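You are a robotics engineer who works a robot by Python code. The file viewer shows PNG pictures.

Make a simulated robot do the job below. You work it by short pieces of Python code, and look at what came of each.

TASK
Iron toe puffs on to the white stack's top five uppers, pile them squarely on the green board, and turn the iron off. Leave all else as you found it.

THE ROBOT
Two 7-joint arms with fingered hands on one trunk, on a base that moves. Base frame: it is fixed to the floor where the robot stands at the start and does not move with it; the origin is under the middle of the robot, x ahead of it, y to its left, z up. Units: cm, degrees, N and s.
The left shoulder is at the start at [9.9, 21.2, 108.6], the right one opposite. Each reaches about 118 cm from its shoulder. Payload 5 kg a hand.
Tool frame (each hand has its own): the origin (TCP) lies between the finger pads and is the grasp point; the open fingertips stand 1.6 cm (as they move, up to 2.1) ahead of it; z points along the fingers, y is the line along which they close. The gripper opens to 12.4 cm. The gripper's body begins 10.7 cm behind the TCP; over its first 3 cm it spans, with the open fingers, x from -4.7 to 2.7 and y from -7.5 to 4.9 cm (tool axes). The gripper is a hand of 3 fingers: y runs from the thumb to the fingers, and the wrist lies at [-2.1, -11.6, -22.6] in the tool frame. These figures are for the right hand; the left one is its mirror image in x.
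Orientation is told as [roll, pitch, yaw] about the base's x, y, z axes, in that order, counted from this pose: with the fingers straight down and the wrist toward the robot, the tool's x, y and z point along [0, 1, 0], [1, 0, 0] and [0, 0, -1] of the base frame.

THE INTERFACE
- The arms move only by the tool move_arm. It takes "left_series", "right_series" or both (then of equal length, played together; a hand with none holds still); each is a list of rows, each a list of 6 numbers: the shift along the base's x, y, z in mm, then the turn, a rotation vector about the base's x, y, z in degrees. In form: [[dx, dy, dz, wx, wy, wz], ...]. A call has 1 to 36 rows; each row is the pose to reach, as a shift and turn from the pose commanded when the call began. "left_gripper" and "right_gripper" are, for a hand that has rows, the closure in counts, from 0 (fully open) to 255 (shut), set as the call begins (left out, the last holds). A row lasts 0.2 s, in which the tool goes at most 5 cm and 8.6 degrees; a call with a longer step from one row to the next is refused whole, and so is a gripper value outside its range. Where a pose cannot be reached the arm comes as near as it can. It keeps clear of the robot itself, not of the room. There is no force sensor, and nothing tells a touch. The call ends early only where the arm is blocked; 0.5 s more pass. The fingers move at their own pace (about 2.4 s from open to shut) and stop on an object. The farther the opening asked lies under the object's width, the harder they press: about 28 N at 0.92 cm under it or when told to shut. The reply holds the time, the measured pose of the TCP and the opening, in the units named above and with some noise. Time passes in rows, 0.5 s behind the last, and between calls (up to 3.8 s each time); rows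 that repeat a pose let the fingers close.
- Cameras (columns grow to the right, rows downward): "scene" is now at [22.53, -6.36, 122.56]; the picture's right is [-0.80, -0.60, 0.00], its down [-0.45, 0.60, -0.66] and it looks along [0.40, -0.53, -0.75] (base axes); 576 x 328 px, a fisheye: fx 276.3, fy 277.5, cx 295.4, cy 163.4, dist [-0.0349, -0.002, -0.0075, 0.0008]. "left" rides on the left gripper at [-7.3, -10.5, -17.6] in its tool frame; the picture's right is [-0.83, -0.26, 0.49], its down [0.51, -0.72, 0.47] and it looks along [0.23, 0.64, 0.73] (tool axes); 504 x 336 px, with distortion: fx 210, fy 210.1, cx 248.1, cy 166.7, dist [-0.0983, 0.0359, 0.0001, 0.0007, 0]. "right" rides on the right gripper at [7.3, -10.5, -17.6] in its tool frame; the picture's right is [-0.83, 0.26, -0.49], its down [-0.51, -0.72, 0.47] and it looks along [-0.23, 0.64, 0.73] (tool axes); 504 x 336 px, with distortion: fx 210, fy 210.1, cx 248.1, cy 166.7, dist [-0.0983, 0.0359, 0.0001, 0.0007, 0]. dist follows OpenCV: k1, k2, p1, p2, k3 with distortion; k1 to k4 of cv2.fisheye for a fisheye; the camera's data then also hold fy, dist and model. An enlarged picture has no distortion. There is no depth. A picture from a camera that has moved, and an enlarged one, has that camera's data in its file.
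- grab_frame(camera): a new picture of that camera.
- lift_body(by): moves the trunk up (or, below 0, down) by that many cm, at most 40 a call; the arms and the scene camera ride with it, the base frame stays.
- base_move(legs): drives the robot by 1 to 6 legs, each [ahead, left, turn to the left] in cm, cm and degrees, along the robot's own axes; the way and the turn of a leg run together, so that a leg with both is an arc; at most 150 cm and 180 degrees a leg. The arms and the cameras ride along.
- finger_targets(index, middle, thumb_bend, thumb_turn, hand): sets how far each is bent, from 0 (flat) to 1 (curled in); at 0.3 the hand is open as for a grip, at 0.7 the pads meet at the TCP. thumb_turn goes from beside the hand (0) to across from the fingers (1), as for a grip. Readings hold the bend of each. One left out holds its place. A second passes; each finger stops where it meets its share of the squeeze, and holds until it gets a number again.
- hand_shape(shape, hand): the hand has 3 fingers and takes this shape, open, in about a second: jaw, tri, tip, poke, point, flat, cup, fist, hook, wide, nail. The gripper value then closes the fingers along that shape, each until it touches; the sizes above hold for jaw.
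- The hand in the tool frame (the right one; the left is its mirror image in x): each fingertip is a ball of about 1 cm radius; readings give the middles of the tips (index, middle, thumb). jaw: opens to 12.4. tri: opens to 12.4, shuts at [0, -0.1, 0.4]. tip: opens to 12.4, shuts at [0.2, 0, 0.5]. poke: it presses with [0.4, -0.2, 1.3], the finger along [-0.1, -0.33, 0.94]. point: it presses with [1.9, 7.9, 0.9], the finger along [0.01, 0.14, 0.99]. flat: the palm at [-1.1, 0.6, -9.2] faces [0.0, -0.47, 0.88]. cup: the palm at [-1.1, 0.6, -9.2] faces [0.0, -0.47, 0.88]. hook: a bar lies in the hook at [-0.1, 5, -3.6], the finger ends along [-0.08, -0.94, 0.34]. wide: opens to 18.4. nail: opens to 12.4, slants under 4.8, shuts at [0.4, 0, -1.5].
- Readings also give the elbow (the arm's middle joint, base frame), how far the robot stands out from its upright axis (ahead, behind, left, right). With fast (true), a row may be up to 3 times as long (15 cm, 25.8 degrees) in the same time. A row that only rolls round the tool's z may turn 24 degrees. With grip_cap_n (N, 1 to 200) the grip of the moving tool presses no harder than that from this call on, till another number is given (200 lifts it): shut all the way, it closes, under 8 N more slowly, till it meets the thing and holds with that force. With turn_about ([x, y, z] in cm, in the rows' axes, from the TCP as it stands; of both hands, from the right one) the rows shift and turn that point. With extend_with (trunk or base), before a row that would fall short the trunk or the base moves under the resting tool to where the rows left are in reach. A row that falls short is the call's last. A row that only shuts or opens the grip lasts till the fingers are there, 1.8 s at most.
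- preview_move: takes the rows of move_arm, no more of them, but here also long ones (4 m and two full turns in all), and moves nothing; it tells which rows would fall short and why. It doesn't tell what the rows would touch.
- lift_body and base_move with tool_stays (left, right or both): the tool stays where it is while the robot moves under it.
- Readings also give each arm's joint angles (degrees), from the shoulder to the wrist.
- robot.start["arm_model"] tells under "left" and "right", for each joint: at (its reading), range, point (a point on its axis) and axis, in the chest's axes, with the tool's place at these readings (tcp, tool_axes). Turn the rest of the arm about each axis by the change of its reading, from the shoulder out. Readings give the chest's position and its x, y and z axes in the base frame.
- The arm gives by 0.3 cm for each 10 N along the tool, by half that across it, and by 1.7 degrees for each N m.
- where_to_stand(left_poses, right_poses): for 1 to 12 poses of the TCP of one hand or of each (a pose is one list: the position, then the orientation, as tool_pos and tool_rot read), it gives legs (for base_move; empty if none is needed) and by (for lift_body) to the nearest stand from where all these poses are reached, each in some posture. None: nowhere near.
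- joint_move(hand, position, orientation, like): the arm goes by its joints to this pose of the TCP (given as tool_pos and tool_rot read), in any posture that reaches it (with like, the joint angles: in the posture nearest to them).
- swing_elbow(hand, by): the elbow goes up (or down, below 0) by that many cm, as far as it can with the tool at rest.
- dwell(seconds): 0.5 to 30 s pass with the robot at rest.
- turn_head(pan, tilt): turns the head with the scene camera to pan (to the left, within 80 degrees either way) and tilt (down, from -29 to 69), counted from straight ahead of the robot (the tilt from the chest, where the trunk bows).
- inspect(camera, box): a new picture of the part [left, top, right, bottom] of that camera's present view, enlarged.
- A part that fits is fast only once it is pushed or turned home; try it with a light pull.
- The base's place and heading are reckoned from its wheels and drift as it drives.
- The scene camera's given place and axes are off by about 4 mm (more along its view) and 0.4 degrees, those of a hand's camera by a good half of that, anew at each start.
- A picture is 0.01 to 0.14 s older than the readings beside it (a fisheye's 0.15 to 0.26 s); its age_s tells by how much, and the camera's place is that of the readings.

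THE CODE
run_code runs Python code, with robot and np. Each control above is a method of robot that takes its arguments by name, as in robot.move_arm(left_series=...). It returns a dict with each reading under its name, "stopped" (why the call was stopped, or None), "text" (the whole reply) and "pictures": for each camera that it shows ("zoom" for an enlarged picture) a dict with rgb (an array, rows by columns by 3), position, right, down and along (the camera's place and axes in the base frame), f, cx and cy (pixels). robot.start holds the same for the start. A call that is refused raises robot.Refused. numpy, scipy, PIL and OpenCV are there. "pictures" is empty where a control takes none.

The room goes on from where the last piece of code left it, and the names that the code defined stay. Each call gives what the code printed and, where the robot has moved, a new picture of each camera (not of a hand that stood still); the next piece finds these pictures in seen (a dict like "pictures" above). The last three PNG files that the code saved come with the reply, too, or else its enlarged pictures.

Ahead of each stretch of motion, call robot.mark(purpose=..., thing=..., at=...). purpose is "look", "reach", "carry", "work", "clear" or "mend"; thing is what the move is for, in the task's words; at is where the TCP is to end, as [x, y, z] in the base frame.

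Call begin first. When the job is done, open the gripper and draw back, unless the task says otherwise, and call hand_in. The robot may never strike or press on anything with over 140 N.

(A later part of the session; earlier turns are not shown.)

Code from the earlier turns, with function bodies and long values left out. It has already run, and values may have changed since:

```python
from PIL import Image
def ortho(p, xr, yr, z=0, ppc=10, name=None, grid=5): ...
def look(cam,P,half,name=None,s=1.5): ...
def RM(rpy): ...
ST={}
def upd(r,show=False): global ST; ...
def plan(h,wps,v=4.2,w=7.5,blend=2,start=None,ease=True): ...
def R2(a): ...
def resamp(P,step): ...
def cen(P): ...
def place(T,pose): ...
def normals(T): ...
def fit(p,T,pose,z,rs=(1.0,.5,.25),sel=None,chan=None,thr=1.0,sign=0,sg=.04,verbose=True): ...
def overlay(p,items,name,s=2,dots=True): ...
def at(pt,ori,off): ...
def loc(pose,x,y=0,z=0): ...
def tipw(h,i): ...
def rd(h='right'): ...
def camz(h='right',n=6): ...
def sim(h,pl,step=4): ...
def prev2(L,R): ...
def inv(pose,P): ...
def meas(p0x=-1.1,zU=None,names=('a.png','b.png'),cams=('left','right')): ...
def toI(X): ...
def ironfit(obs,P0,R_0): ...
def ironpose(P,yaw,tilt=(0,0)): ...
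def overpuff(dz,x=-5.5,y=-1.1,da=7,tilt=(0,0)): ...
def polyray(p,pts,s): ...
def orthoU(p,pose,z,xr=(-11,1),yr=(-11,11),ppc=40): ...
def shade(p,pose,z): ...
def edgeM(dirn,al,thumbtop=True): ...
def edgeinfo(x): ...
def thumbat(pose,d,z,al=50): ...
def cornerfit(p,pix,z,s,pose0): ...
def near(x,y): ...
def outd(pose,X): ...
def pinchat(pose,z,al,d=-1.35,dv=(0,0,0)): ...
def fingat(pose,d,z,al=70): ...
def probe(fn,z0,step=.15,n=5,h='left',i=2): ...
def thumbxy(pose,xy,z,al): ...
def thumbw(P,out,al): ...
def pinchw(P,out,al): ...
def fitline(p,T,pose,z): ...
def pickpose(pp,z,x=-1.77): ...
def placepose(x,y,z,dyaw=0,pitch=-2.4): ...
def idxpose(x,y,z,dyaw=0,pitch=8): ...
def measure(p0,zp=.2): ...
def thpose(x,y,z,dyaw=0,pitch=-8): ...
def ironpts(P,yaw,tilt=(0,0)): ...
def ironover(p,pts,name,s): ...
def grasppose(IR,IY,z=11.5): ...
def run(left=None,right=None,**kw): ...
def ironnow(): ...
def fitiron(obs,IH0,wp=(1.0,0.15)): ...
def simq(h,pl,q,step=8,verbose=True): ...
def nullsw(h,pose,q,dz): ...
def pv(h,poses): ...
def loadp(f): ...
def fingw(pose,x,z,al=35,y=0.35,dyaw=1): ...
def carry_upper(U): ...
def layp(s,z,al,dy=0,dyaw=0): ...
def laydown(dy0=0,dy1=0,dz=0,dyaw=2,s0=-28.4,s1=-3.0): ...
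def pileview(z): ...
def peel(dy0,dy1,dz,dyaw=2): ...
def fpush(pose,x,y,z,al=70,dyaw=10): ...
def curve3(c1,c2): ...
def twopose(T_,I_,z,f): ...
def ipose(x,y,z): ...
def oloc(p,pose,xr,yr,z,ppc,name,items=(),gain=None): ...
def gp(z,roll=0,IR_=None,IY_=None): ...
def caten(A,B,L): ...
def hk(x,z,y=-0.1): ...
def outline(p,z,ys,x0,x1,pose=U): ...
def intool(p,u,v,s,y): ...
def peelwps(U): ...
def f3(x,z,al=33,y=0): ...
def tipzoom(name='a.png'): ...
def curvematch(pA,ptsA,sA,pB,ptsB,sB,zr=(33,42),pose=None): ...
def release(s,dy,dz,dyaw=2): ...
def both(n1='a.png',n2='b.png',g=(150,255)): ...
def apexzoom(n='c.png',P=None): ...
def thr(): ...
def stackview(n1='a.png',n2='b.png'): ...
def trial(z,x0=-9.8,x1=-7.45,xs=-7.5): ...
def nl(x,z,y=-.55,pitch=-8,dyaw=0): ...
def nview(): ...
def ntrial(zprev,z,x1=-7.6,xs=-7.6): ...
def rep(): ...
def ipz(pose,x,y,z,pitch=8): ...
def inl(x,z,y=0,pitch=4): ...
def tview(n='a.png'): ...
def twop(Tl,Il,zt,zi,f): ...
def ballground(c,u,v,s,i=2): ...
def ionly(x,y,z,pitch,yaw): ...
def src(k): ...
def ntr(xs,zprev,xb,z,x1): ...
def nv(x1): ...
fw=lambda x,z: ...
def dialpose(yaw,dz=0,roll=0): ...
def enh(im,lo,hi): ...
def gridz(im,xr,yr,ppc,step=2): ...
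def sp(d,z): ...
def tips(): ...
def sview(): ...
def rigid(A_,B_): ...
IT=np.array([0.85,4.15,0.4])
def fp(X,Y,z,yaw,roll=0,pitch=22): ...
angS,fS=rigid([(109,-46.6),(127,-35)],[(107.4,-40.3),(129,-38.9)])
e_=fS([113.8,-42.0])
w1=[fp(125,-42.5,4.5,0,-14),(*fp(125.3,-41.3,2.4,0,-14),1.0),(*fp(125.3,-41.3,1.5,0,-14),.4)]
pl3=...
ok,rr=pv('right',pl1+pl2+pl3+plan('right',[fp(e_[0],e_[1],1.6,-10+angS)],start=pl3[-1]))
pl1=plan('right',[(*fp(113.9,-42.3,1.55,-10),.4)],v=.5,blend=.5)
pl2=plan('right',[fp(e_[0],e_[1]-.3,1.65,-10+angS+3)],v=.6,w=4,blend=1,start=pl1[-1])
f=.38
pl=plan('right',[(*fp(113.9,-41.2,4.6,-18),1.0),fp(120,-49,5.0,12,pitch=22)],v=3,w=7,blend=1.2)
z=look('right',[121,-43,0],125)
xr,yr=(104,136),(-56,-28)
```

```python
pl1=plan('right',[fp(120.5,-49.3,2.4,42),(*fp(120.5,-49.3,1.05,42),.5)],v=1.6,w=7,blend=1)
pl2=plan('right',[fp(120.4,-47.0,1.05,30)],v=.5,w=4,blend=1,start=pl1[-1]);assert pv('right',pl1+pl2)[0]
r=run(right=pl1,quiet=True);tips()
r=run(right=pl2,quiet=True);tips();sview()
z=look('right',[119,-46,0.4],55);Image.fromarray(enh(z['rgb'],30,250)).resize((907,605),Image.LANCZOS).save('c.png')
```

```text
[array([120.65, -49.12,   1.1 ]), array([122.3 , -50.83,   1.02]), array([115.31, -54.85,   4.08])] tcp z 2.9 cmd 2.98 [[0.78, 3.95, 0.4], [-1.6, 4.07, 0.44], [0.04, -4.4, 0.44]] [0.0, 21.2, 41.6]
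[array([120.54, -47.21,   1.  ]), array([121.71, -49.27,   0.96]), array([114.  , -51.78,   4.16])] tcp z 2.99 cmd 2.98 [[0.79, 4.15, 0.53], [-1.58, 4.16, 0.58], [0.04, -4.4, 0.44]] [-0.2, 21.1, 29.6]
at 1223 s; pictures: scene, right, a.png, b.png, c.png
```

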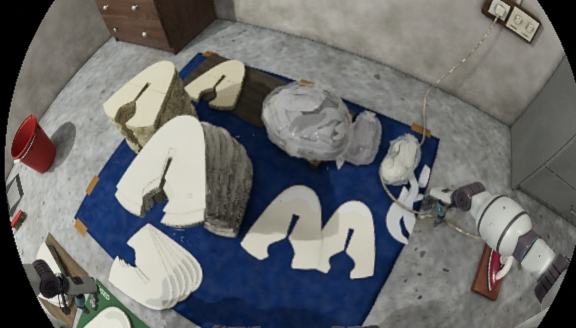

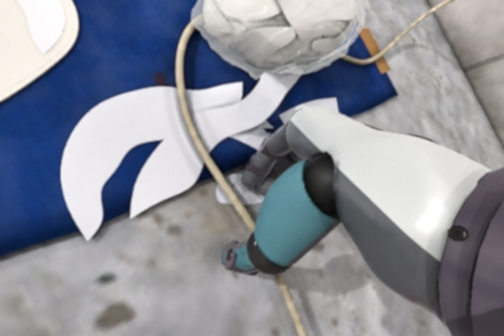

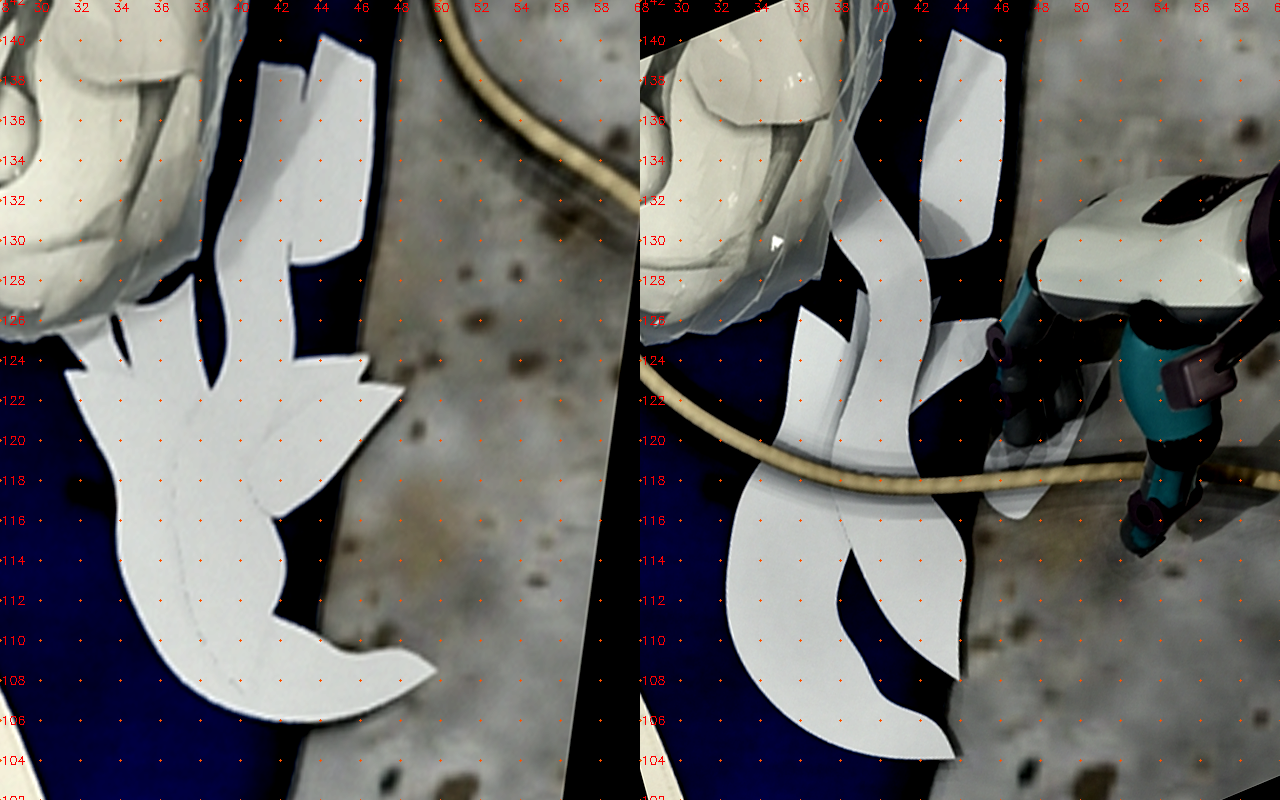

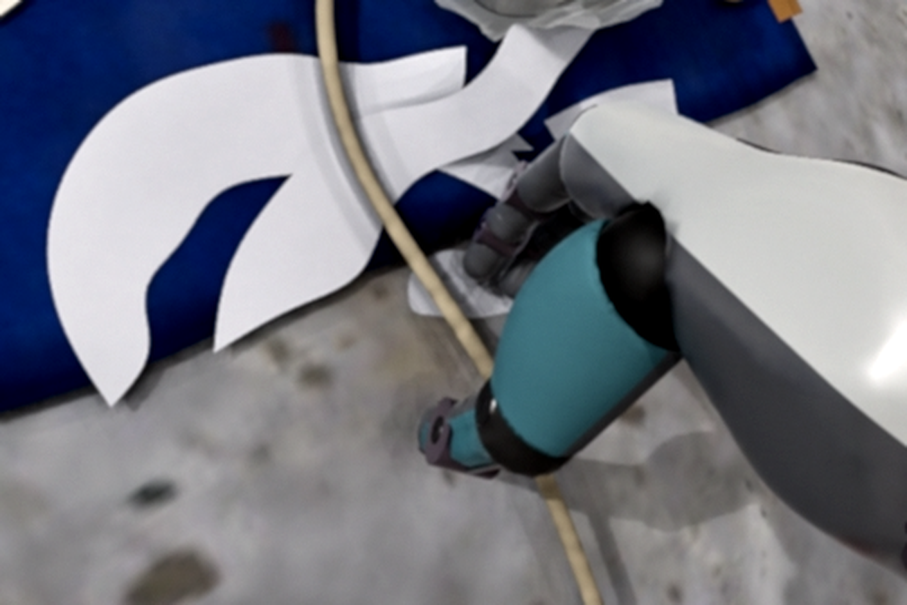

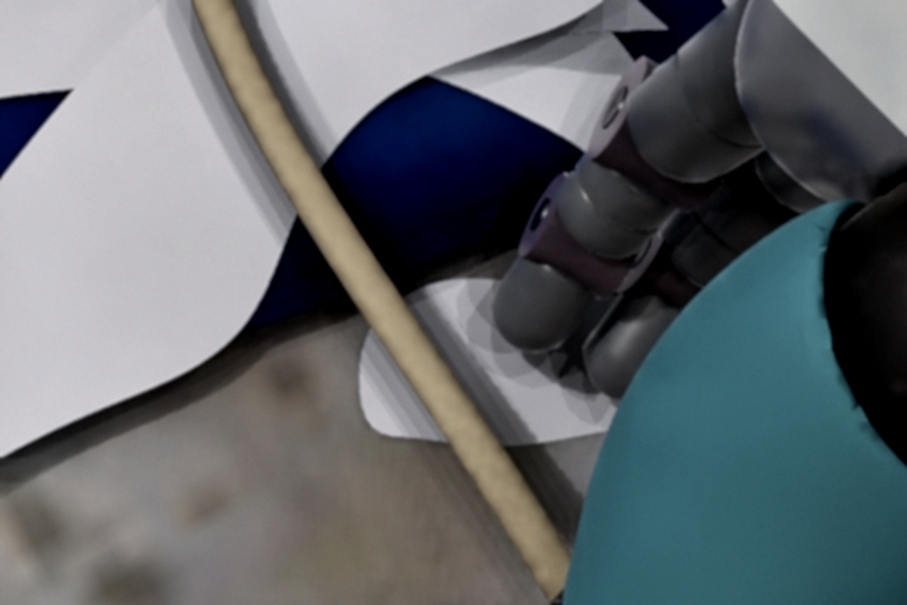

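```python
pl=plan('right',[fp(120.3,-45.8,1.2,19)],v=.4,w=3,blend=1)
r=run(right=pl,quiet=True);tips()
z=look('right',[119,-46,0.4],55);Image.fromarray(enh(z['rgb'],30,250)).resize((907,605),Image.LANCZOS).save('c.png')
def cp(X,Y,z,yaw): return at([X,Y,z],[-14,-2.5,yaw],IT)
pl=plan('right',[(*fp(120.6,-45.6,4.8,16),1.0),cp(122,-37,5.2,-14)],v=3,w=7,blend=1.2);assert pv('right',pl)[0]
r=run(right=pl,quiet=True);tips();sview()
```

```text
[array([120.6 , -45.9 ,   1.01]), array([121.26, -48.16,   1.06]), array([113.21, -49.13,   4.25])] tcp z 3.09 cmd 3.13 [[0.77, 4.26, 0.6], [-1.58, 4.16, 0.58], [0.04, -4.4, 0.44]] [0.0, 20.9, 18.4]
[array([122.  , -36.77,   4.83]), array([121.25, -39.13,   5.33]), array([113.39, -35.44,   4.68])] tcp z 5.32 cmd 5.61 [[0.94, 4.27, 0.48], [-1.58, 4.16, 0.58], [0.04, -4.4, 0.44]] [-13.7, -2.7, -14.5]
at 1228 s; pictures: scene, right, c.png, a.png, b.png
```

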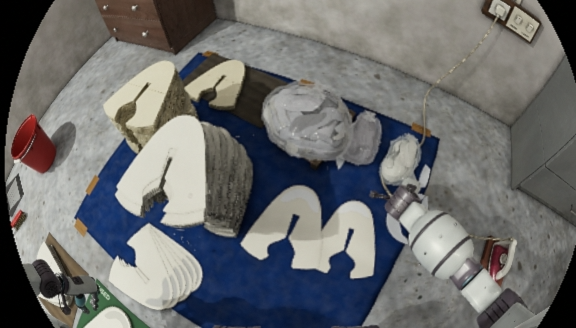

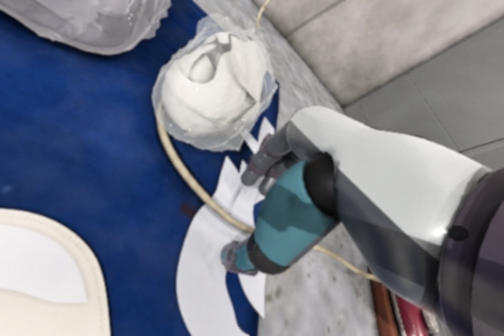

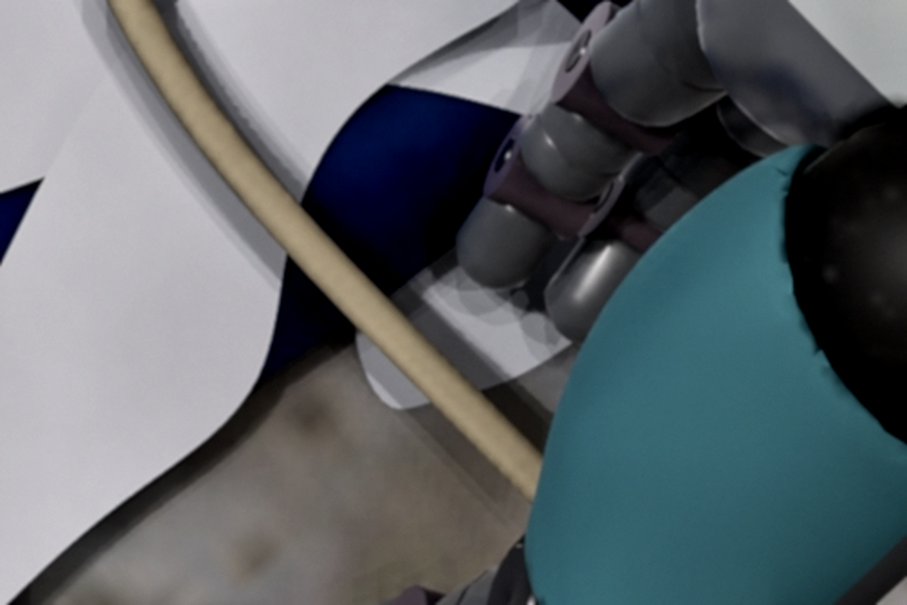

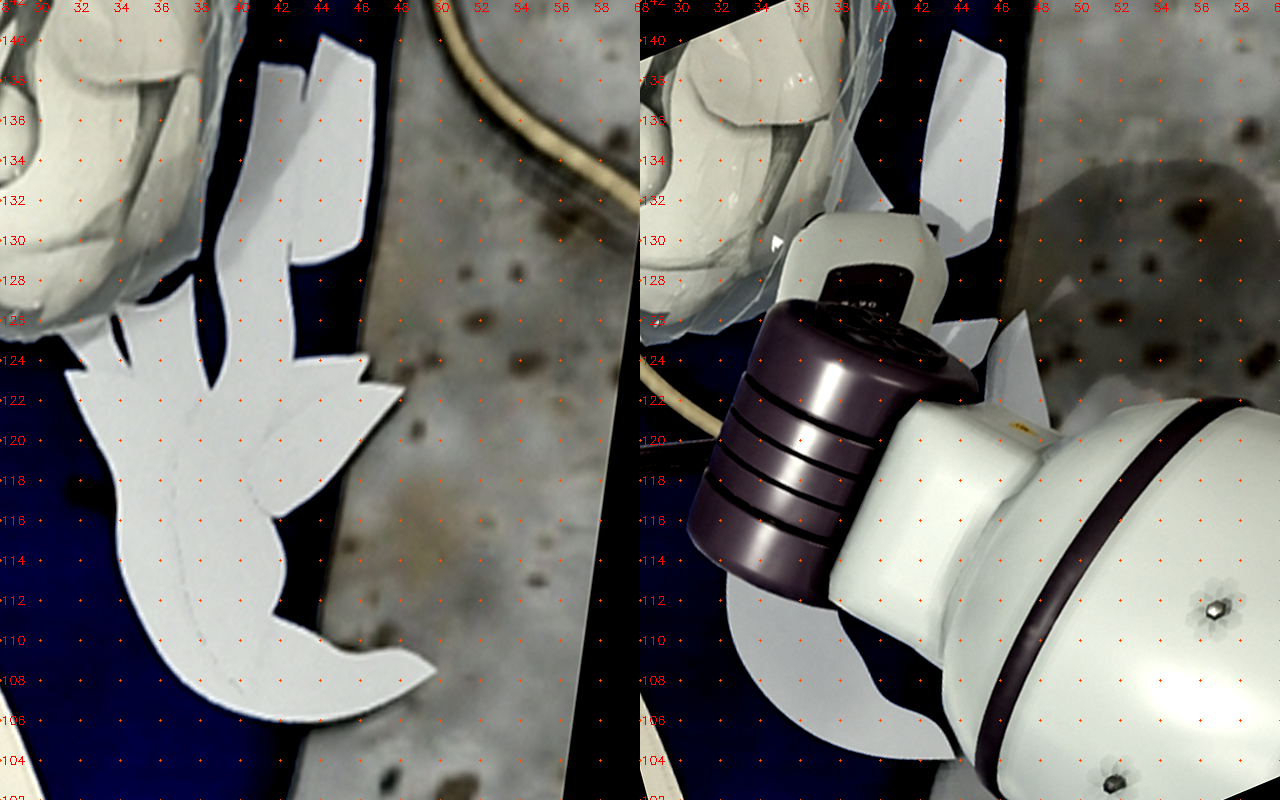

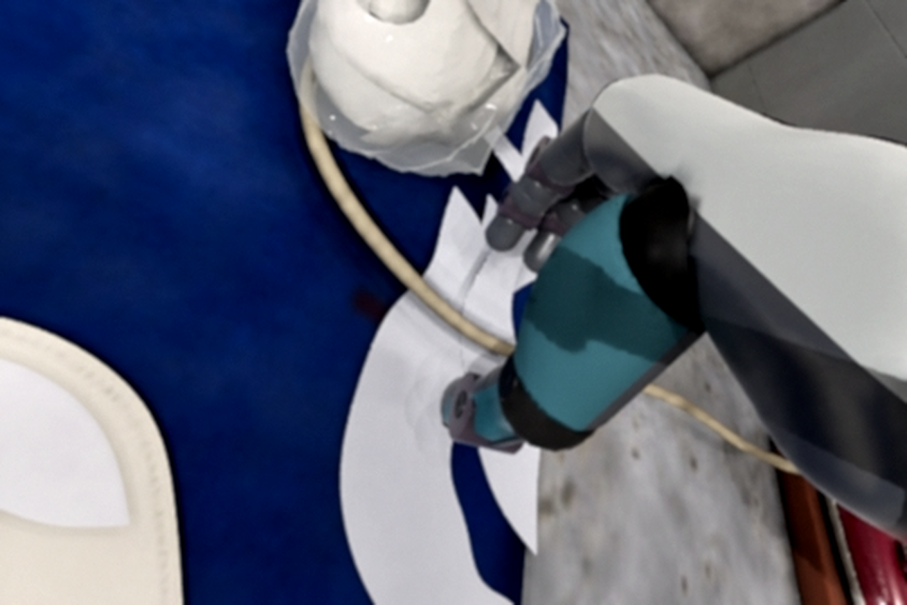

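```python
angC,fC=rigid([(126.5,-35.9),(104,-43.7)],[(123.8,-32),(106.8,-48.5)]);i0=np.array([123.4,-36.5]);i1=fC(i0);print(angC,i1,fC([115,-35.2]))
pl1=plan('right',[cp(*i0,2.8,-14),(*cp(*i0,1.6,-14),.45)],v=1.3,blend=1)
pl2=[cp(*(i0+(i1-i0)*k),1.6,-14+angC*k) for k in (.06,.17,.3,.44,.58,.72,.85,.95,1)]
assert pv('right',pl1+pl2)[0]
r=run(right=pl1,quiet=True);tips()
r=run(right=pl2,quiet=True);tips()
pl=plan('right',[(*cp(i1[0]-.2,i1[1],4.8,-14+angC),1.0),fp(121,-48.5,5.5,5)],v=3,w=7,blend=1.2);assert pv('right',pl)[0]
r=run(right=pl,quiet=True);tips();sview()
z=look('right',[121,-42,0],115);xr,yr=(104,136),(-56,-28)
Image.fromarray(gridz(enh(ortho(z,xr,yr,z=0.4,ppc=28,grid=0),100,240),xr,yr,28,2)).save('c.png')
```

```text
25.025176273802114 [121.29 -33.81] [113.13 -36.19]
[array([123.47, -36.18,   1.82]), array([122.73, -38.55,   2.31]), array([114.76, -35.02,   1.9 ])] tcp z 2.36 cmd 2.01 [[0.94, 4.27, 0.48], [-1.58, 4.16, 0.58], [-0.16, -4.44, 0.35]] [-13.6, -2.0, -14.4]
[array([121.44, -33.32,   1.81]), array([121.78, -35.74,   2.24]), array([113.11, -36.04,   1.75])] tcp z 2.27 cmd 2.01 [[0.89, 4.27, 0.42], [-1.58, 4.16, 0.58], [-0.22, -4.42, 0.42]] [-13.8, -2.1, 11.0]
[array([121.05, -48.19,   4.97]), array([121.11, -50.66,   4.86]), array([113.09, -49.81,   8.2 ])] tcp z 6.93 cmd 7.43 [[0.89, 4.27, 0.42], [-1.58, 4.16, 0.58], [0.0, -4.43, 0.39]] [0.1, 21.6, 5.2]
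at 1234 s; pictures: scene, right, a.png, b.png, c.png
```

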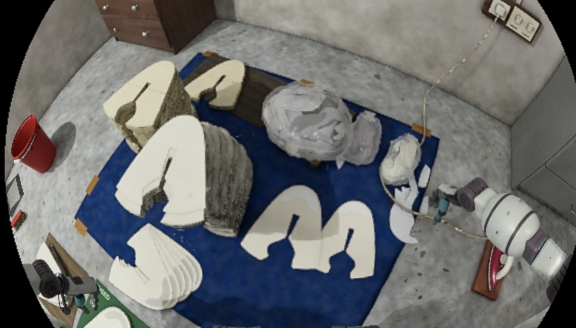

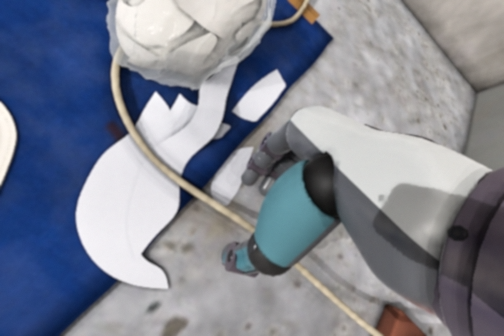

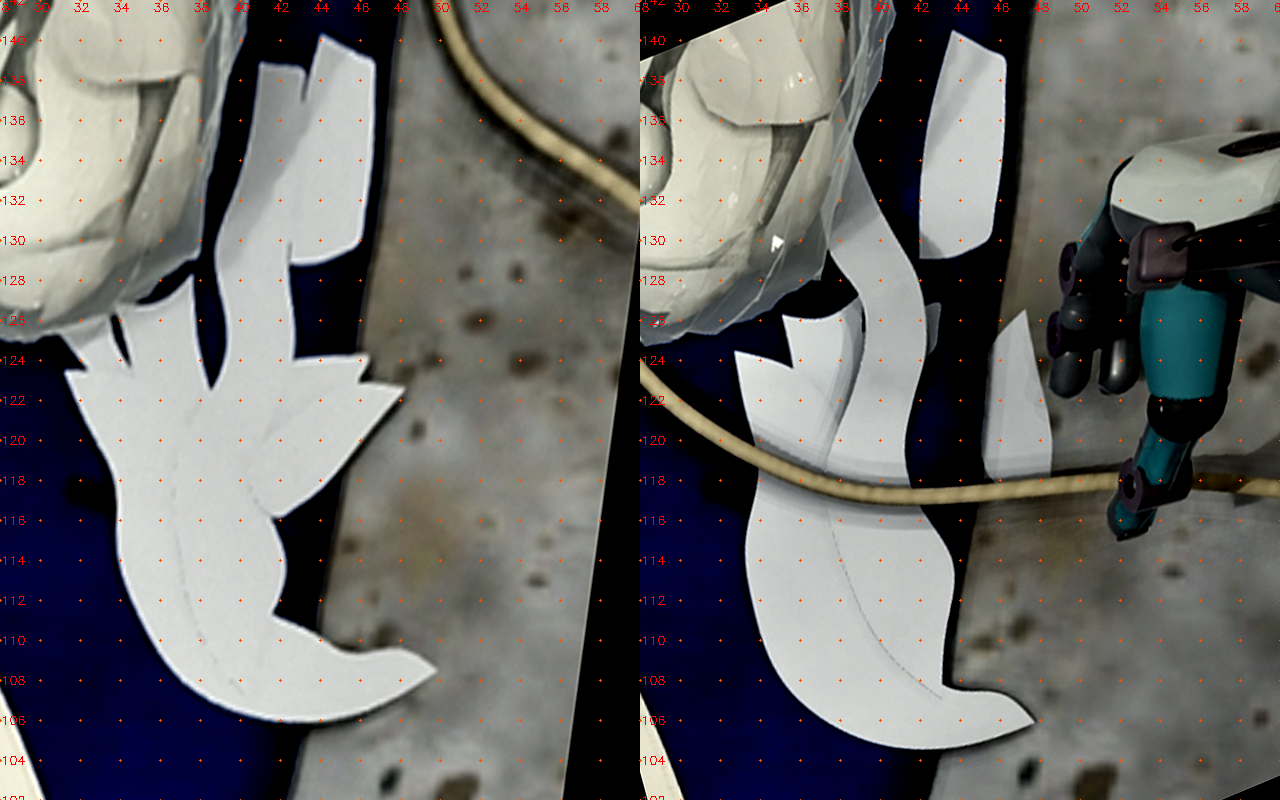

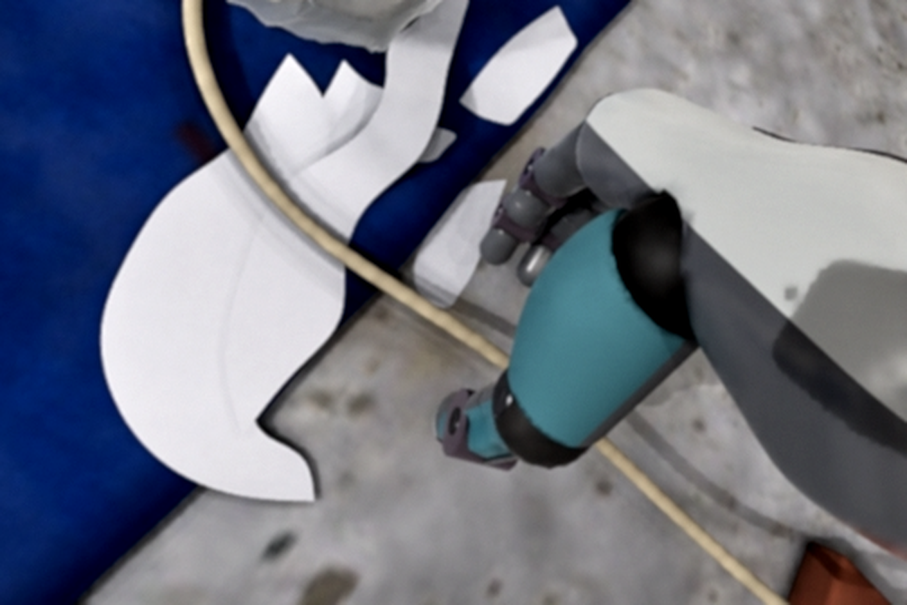

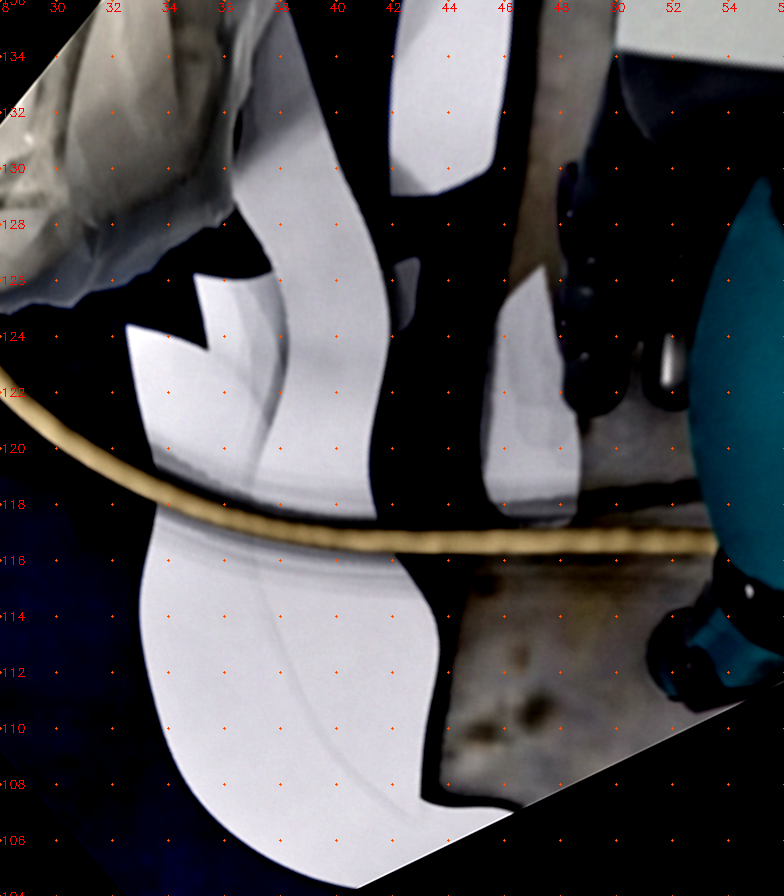

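```python
c0_=np.array([121.2,-46.7]);c1_=np.array([122.5,-49.7]);i0=np.array([120.2,-47.0])
def pk_(kt,kr,z):
    c=c0_+(c1_-c0_)*kt;p=c+R2(-36*kr)@(i0-c0_);return fp(p[0],p[1],z,86-36*kr)
pl1=plan('right',[pk_(0,0,3.2),(*pk_(0,0,1.05),.6)],v=1.6,w=8,blend=1)
pl2=plan('right',[pk_(.45,.1,1.05),pk_(1,1,1.05)],v=.55,w=4.5,blend=1,start=pl1[-1])
pl3=plan('right',[(*pk_(1,1,3.2),1.0),(np.r_[c1_,4.6],RM([0,0,56]))],v=1.6,w=7,blend=1,start=pl2[-1])
ok,rr=pv('right',pl1+pl2+pl3);print(ok,rr['text'][:200]);assert ok
r=run(right=pl1,quiet=True);tips()
r=run(right=pl2,quiet=True);tips()
r=run(right=pl3,quiet=True)
r=upd(robot.hand_shape(shape='nail',hand='right'));tips();sview()
z=look('right',[122,-48,0],70);xr,yr=(114,130),(-56,-40)
Image.fromarray(gridz(enh(ortho(z,xr,yr,z=0.05,ppc=45,grid=0),60,240),xr,yr,45,1)).save('c.png')
```

```text
True every row is in reach
right fingertips at the last pose, as now bent (base frame): [[123.9, -45.6, 3.9], [126.0, -47.0, 3.8], [119.9, -53.2, 3.9]]
[array([120.02, -46.95,   1.14]), array([122.43, -47.05,   0.93]), array([120.27, -54.86,   4.2 ])] tcp z 2.98 cmd 2.98 [[0.83, 4.02, 0.43], [-1.58, 4.16, 0.58], [0.0, -4.43, 0.39]] [0.5, 21.0, 85.8]
[array([121.49, -49.07,   1.19]), array([123.38, -50.53,   1.08]), array([117.06, -55.6 ,   4.36])] tcp z 3.13 cmd 2.98 [[0.81, 4.04, 0.53], [-1.58, 4.16, 0.58], [0.0, -4.43, 0.39]] [0.3, 21.1, 50.0]
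[array([125.99, -43.82,   3.82]), array([123.11, -50.82,   9.65]), array([118.32, -55.39,   3.93])] tcp z 4.21 cmd 4.6 [[0.13, 6.98, 0.41], [-1.4, -0.41, -5.44], [-0.01, -6.9, 0.26]] [0.1, -0.2, 55.9]
at 1243 s; pictures: scene, right, a.png, b.png, c.png
```

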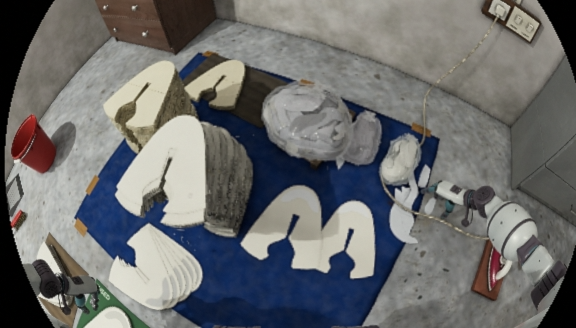

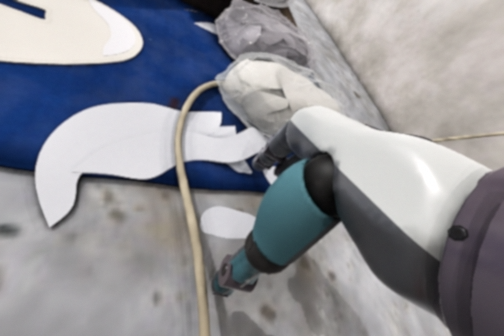

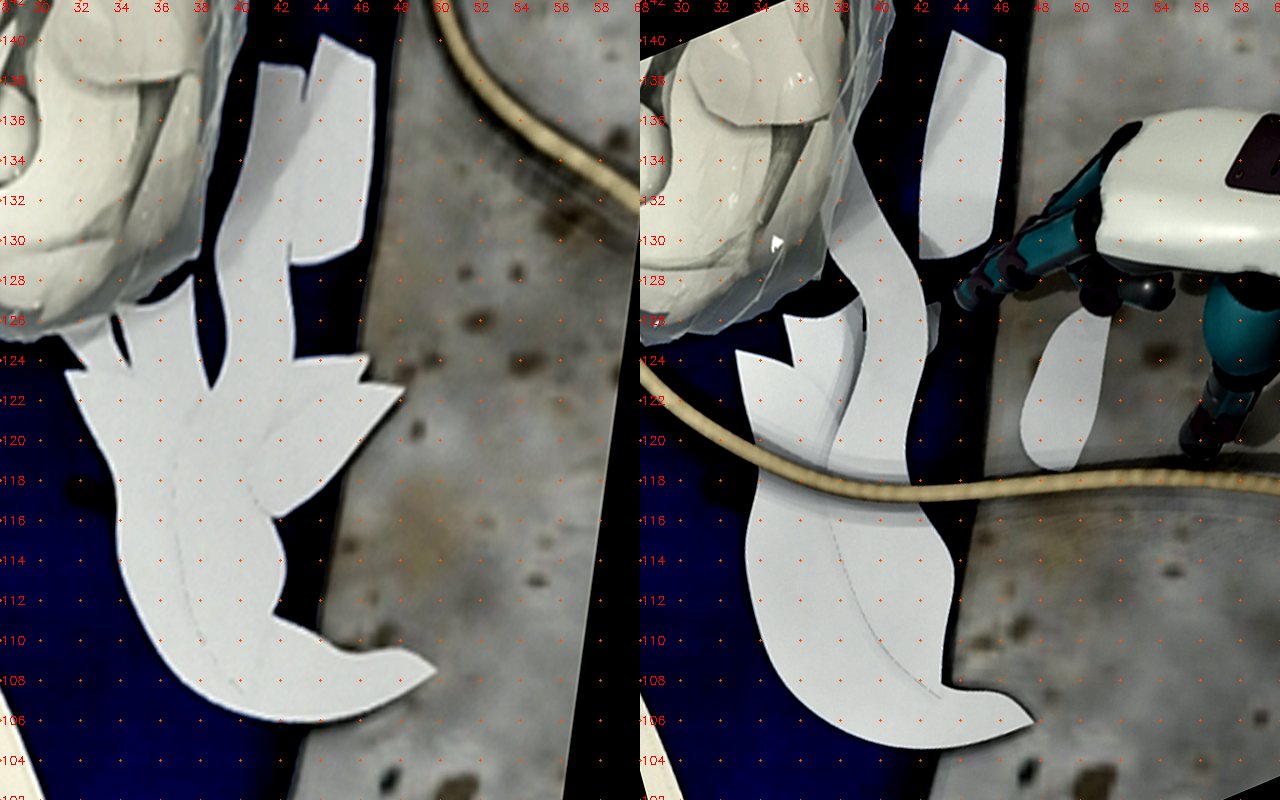

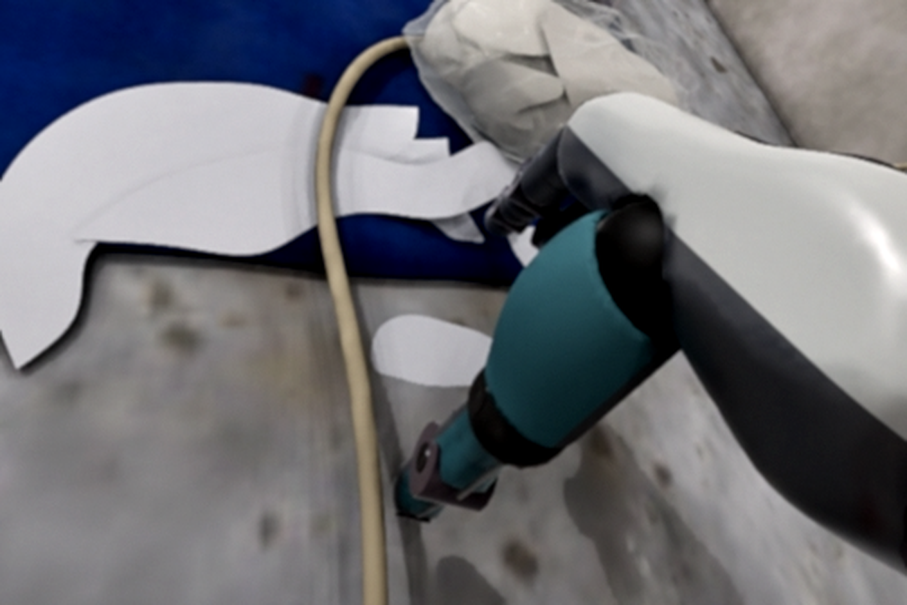

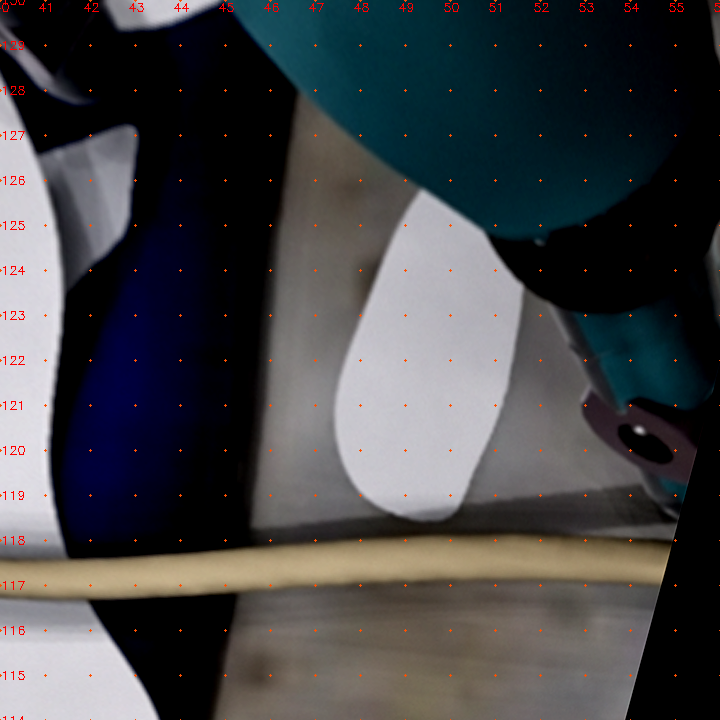

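```python
pp=np.array([122.35,-49.65,73.])
pk=plan('right',[pickpose(pp,4.0,0),(*pickpose(pp,2.2,0),.45),(*pickpose(pp,0.97,0),.35)],v=.5,w=5,blend=1);assert pv('right',pk)[0];print(len(pk))
r=run(right=pk,rg=183,grip_cap_n=8,quiet=True);tips();print(ST['right_gripper_width'])
z=look('right',[122,-49.5,0.5],60);Image.fromarray(enh(z['rgb'],20,230)).resize((907,605),Image.LANCZOS).save('a.png')
s=look('scene',[122,-49.5,1],14,'b.png',1.3)
```

```text
13
[array([123.  , -46.9 ,   1.04]), array([123.74, -50.7 ,   5.02]), array([121.46, -52.19,   1.09])] tcp z -0.48 cmd -0.53 [[0.49, 2.75, -1.4], [-1.35, -0.48, -5.53], [0.38, -2.75, -1.69]] [0.1, -2.5, 72.6]
3.52
at 1246 s; pictures: scene, right, a.png, b.png
```

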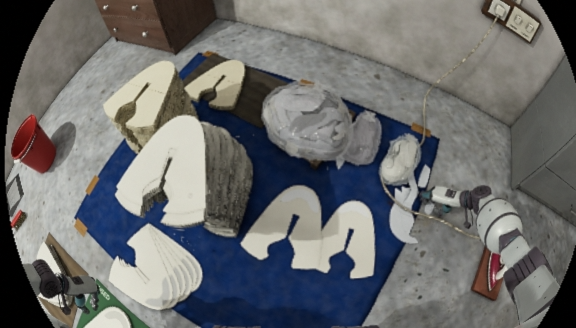

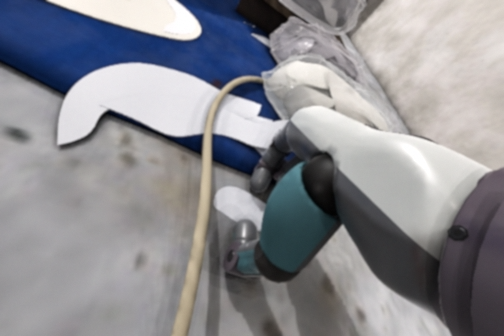

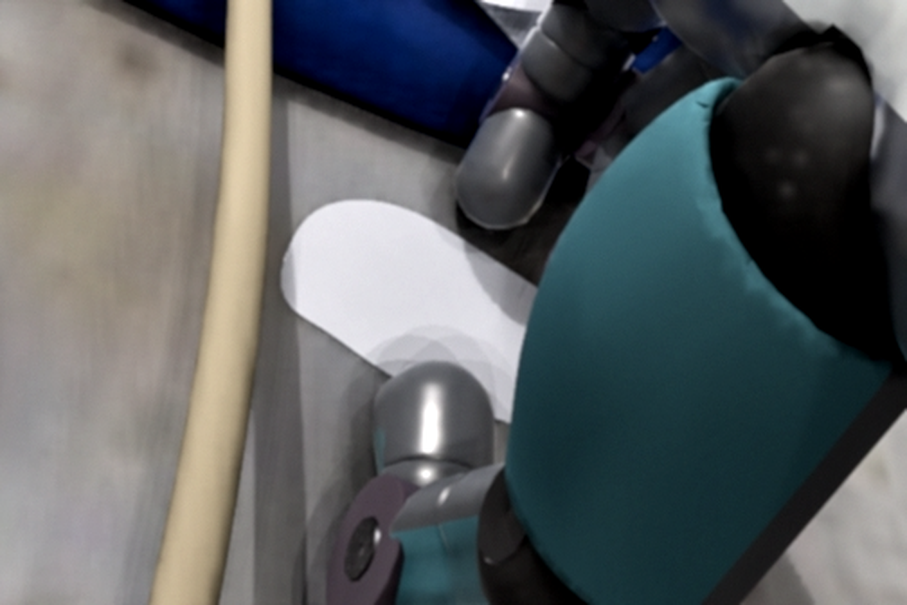

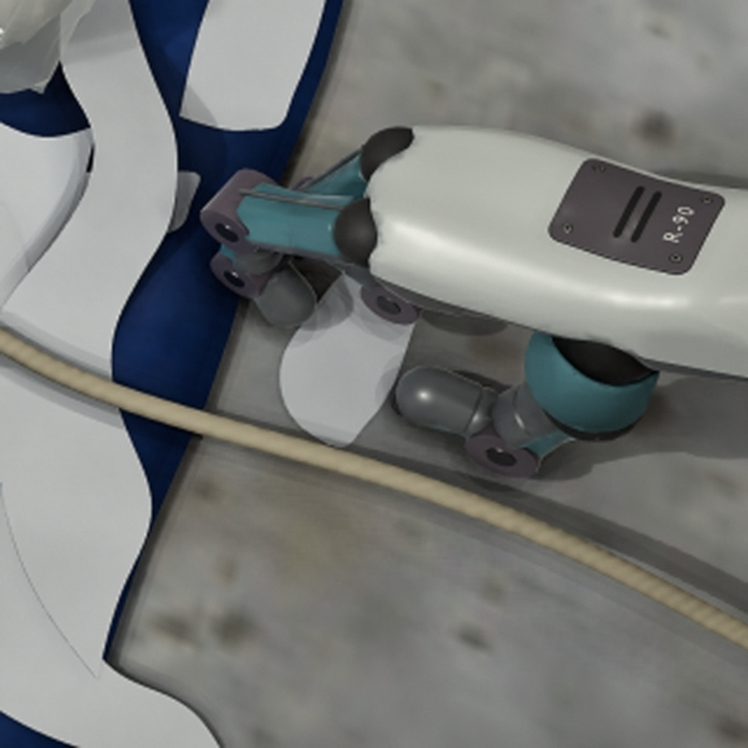

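```python
r=run(right=[pk[-1]]*6,rg=255,grip_cap_n=5,quiet=True);tips();print(ST['right_gripper_width'])
s=look('scene',[122,-49.5,1],14,'c.png',1.3)
if ST['right_gripper_width']>0.5:
    r=run(right=[pickpose(pp,1.15,0)]*3,quiet=True);tips();print(ST['right_gripper_width'])
robot.mark(purpose="carry",thing="scraps dragged by the bag",at=[122.3,-44.3,0.2])
r=run(right=plan('right',[pickpose(pp,3.0,0)],v=.7,blend=1),quiet=True);tips();print(ST['right_gripper_width'])
z=look('right',[122,-49.5,2],60);Image.fromarray(enh(z['rgb'],20,230)).resize((907,605),Image.LANCZOS).save('a.png')
s=look('scene',[122,-49.5,2],14,'b.png',1.3)
```

```text
[array([122.15, -49.15,   1.12]), array([123.81, -50.78,   5.09]), array([121.92, -51.26,   1.16])] tcp z -0.41 cmd -0.53 [[0.72, 0.39, -1.51], [-1.35, -0.48, -5.53], [0.3, -1.69, -1.65]] [0.2, -2.6, 72.4]
0.0
[array([122.04, -48.92,   2.74]), array([123.76, -50.47,   8.05]), array([121.87, -50.83,   2.73])] tcp z 1.21 cmd 1.5 [[0.72, 0.39, -1.51], [-1.36, -0.33, -6.87], [0.32, -1.48, -1.59]] [0.2, -2.6, 72.6]
0.0
at 1250 s; pictures: scene, right, c.png, a.png, b.png
```

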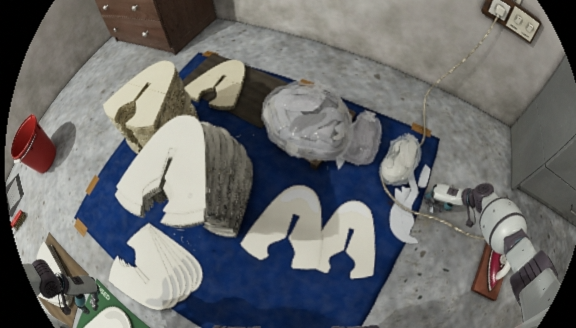

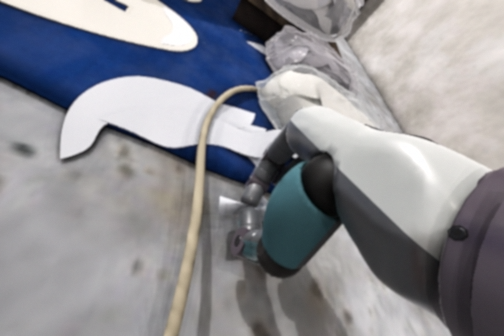

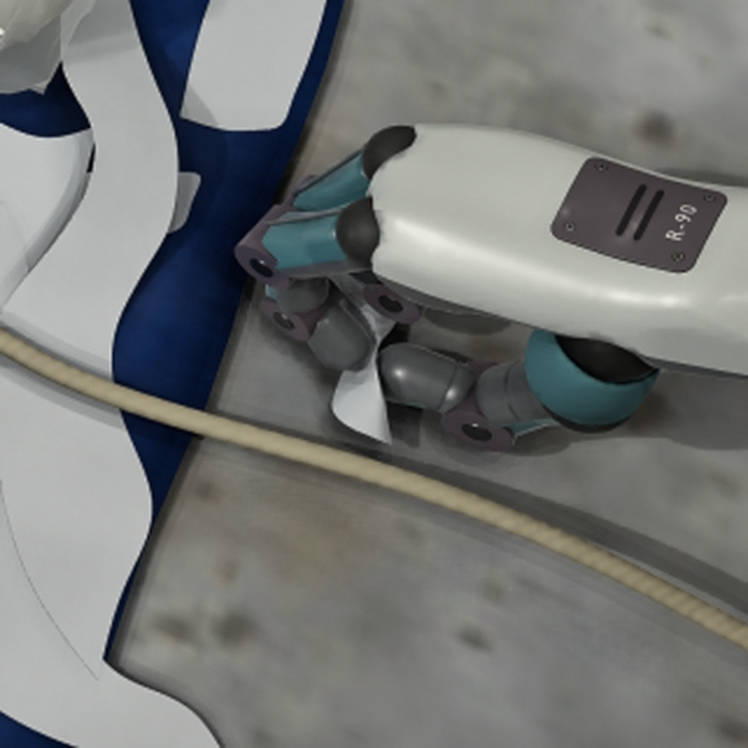

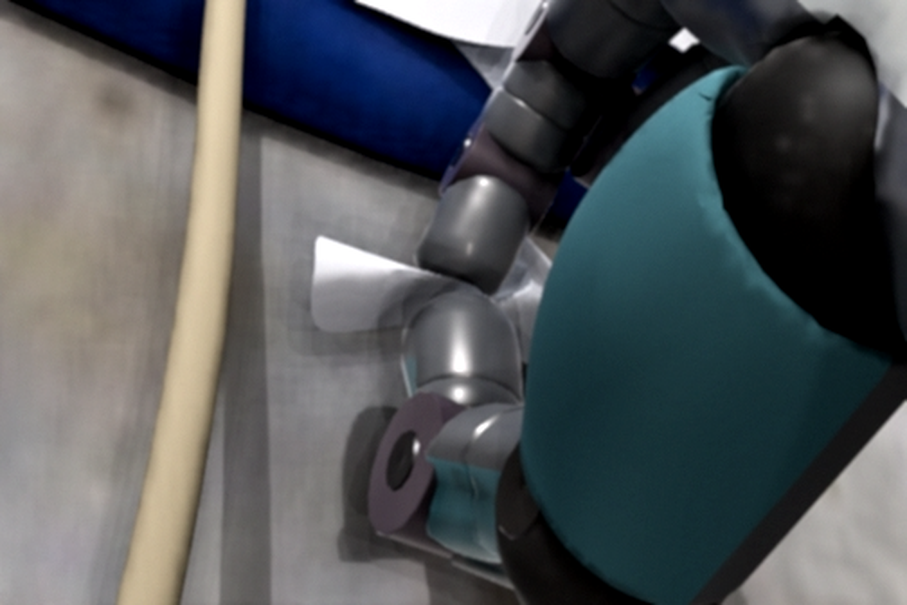

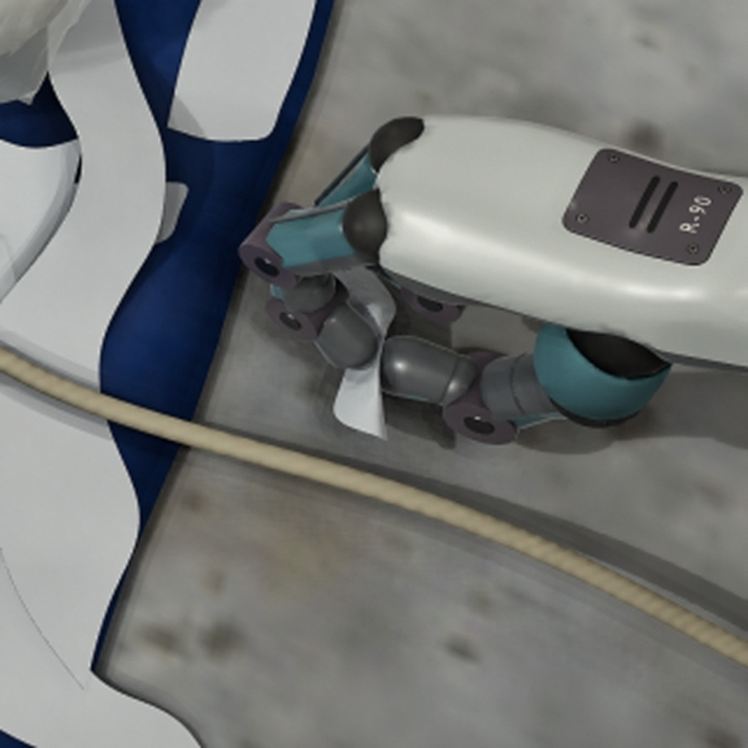

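```python
mid=(np.array(ST['right_fingertips'][0])+np.array(ST['right_fingertips'][2]))/2
def plc(z,X=121.9,Y=-44.1,yaw=48): return at([X,Y,z],[0,-2.4,yaw],mid)
pl=plan('right',[plc(3.2,122,-47,58),plc(2.9),(*plc(1.85),.45)],v=1.4,w=6,blend=1);assert pv('right',pl)[0]
r=run(right=pl,quiet=True);tips()
robot.mark(purpose="clear",thing="scraps dragged by the bag",at=[108.0,-58.0,22.0])
pl=[plc(z) for z in (1.85,1.9,2.0,2.15,2.35,2.7)]
pl+=plan('right',[(*plc(6),1.2),([110,-58,20],[0,0,10])],v=3.5,blend=1.5,start=pl[-1]);assert pv('right',pl)[0]
r=run(right=pl,rg=175,grip_cap_n=8,quiet=True);tips();sview()
z=look('right',[121,-42,0],95);xr,yr=(104,142),(-56,-28)
Image.fromarray(gridz(enh(ortho(z,xr,yr,z=0.5,ppc=24,grid=0),100,240),xr,yr,24,2)).save('c.png')
```

```text
[array([122.11, -43.18,   1.57]), array([122.9 , -45.21,   6.91]), array([121.16, -44.83,   1.57])] tcp z 0.05 cmd 0.32 [[0.72, 0.39, -1.51], [-1.25, -0.34, -6.88], [0.32, -1.48, -1.59]] [-0.3, -2.7, 48.0]
[array([112.45, -56.94,  21.2 ]), array([109.32, -59.26,  25.38]), array([106.59, -58.09,  21.43])] tcp z 19.7 cmd 20.0 [[0.44, 3.01, -1.48], [-1.31, -0.44, -5.69], [0.3, -2.96, -1.75]] [0.1, -0.4, 9.7]
at 1258 s; pictures: scene, right, a.png, b.png, c.png
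```

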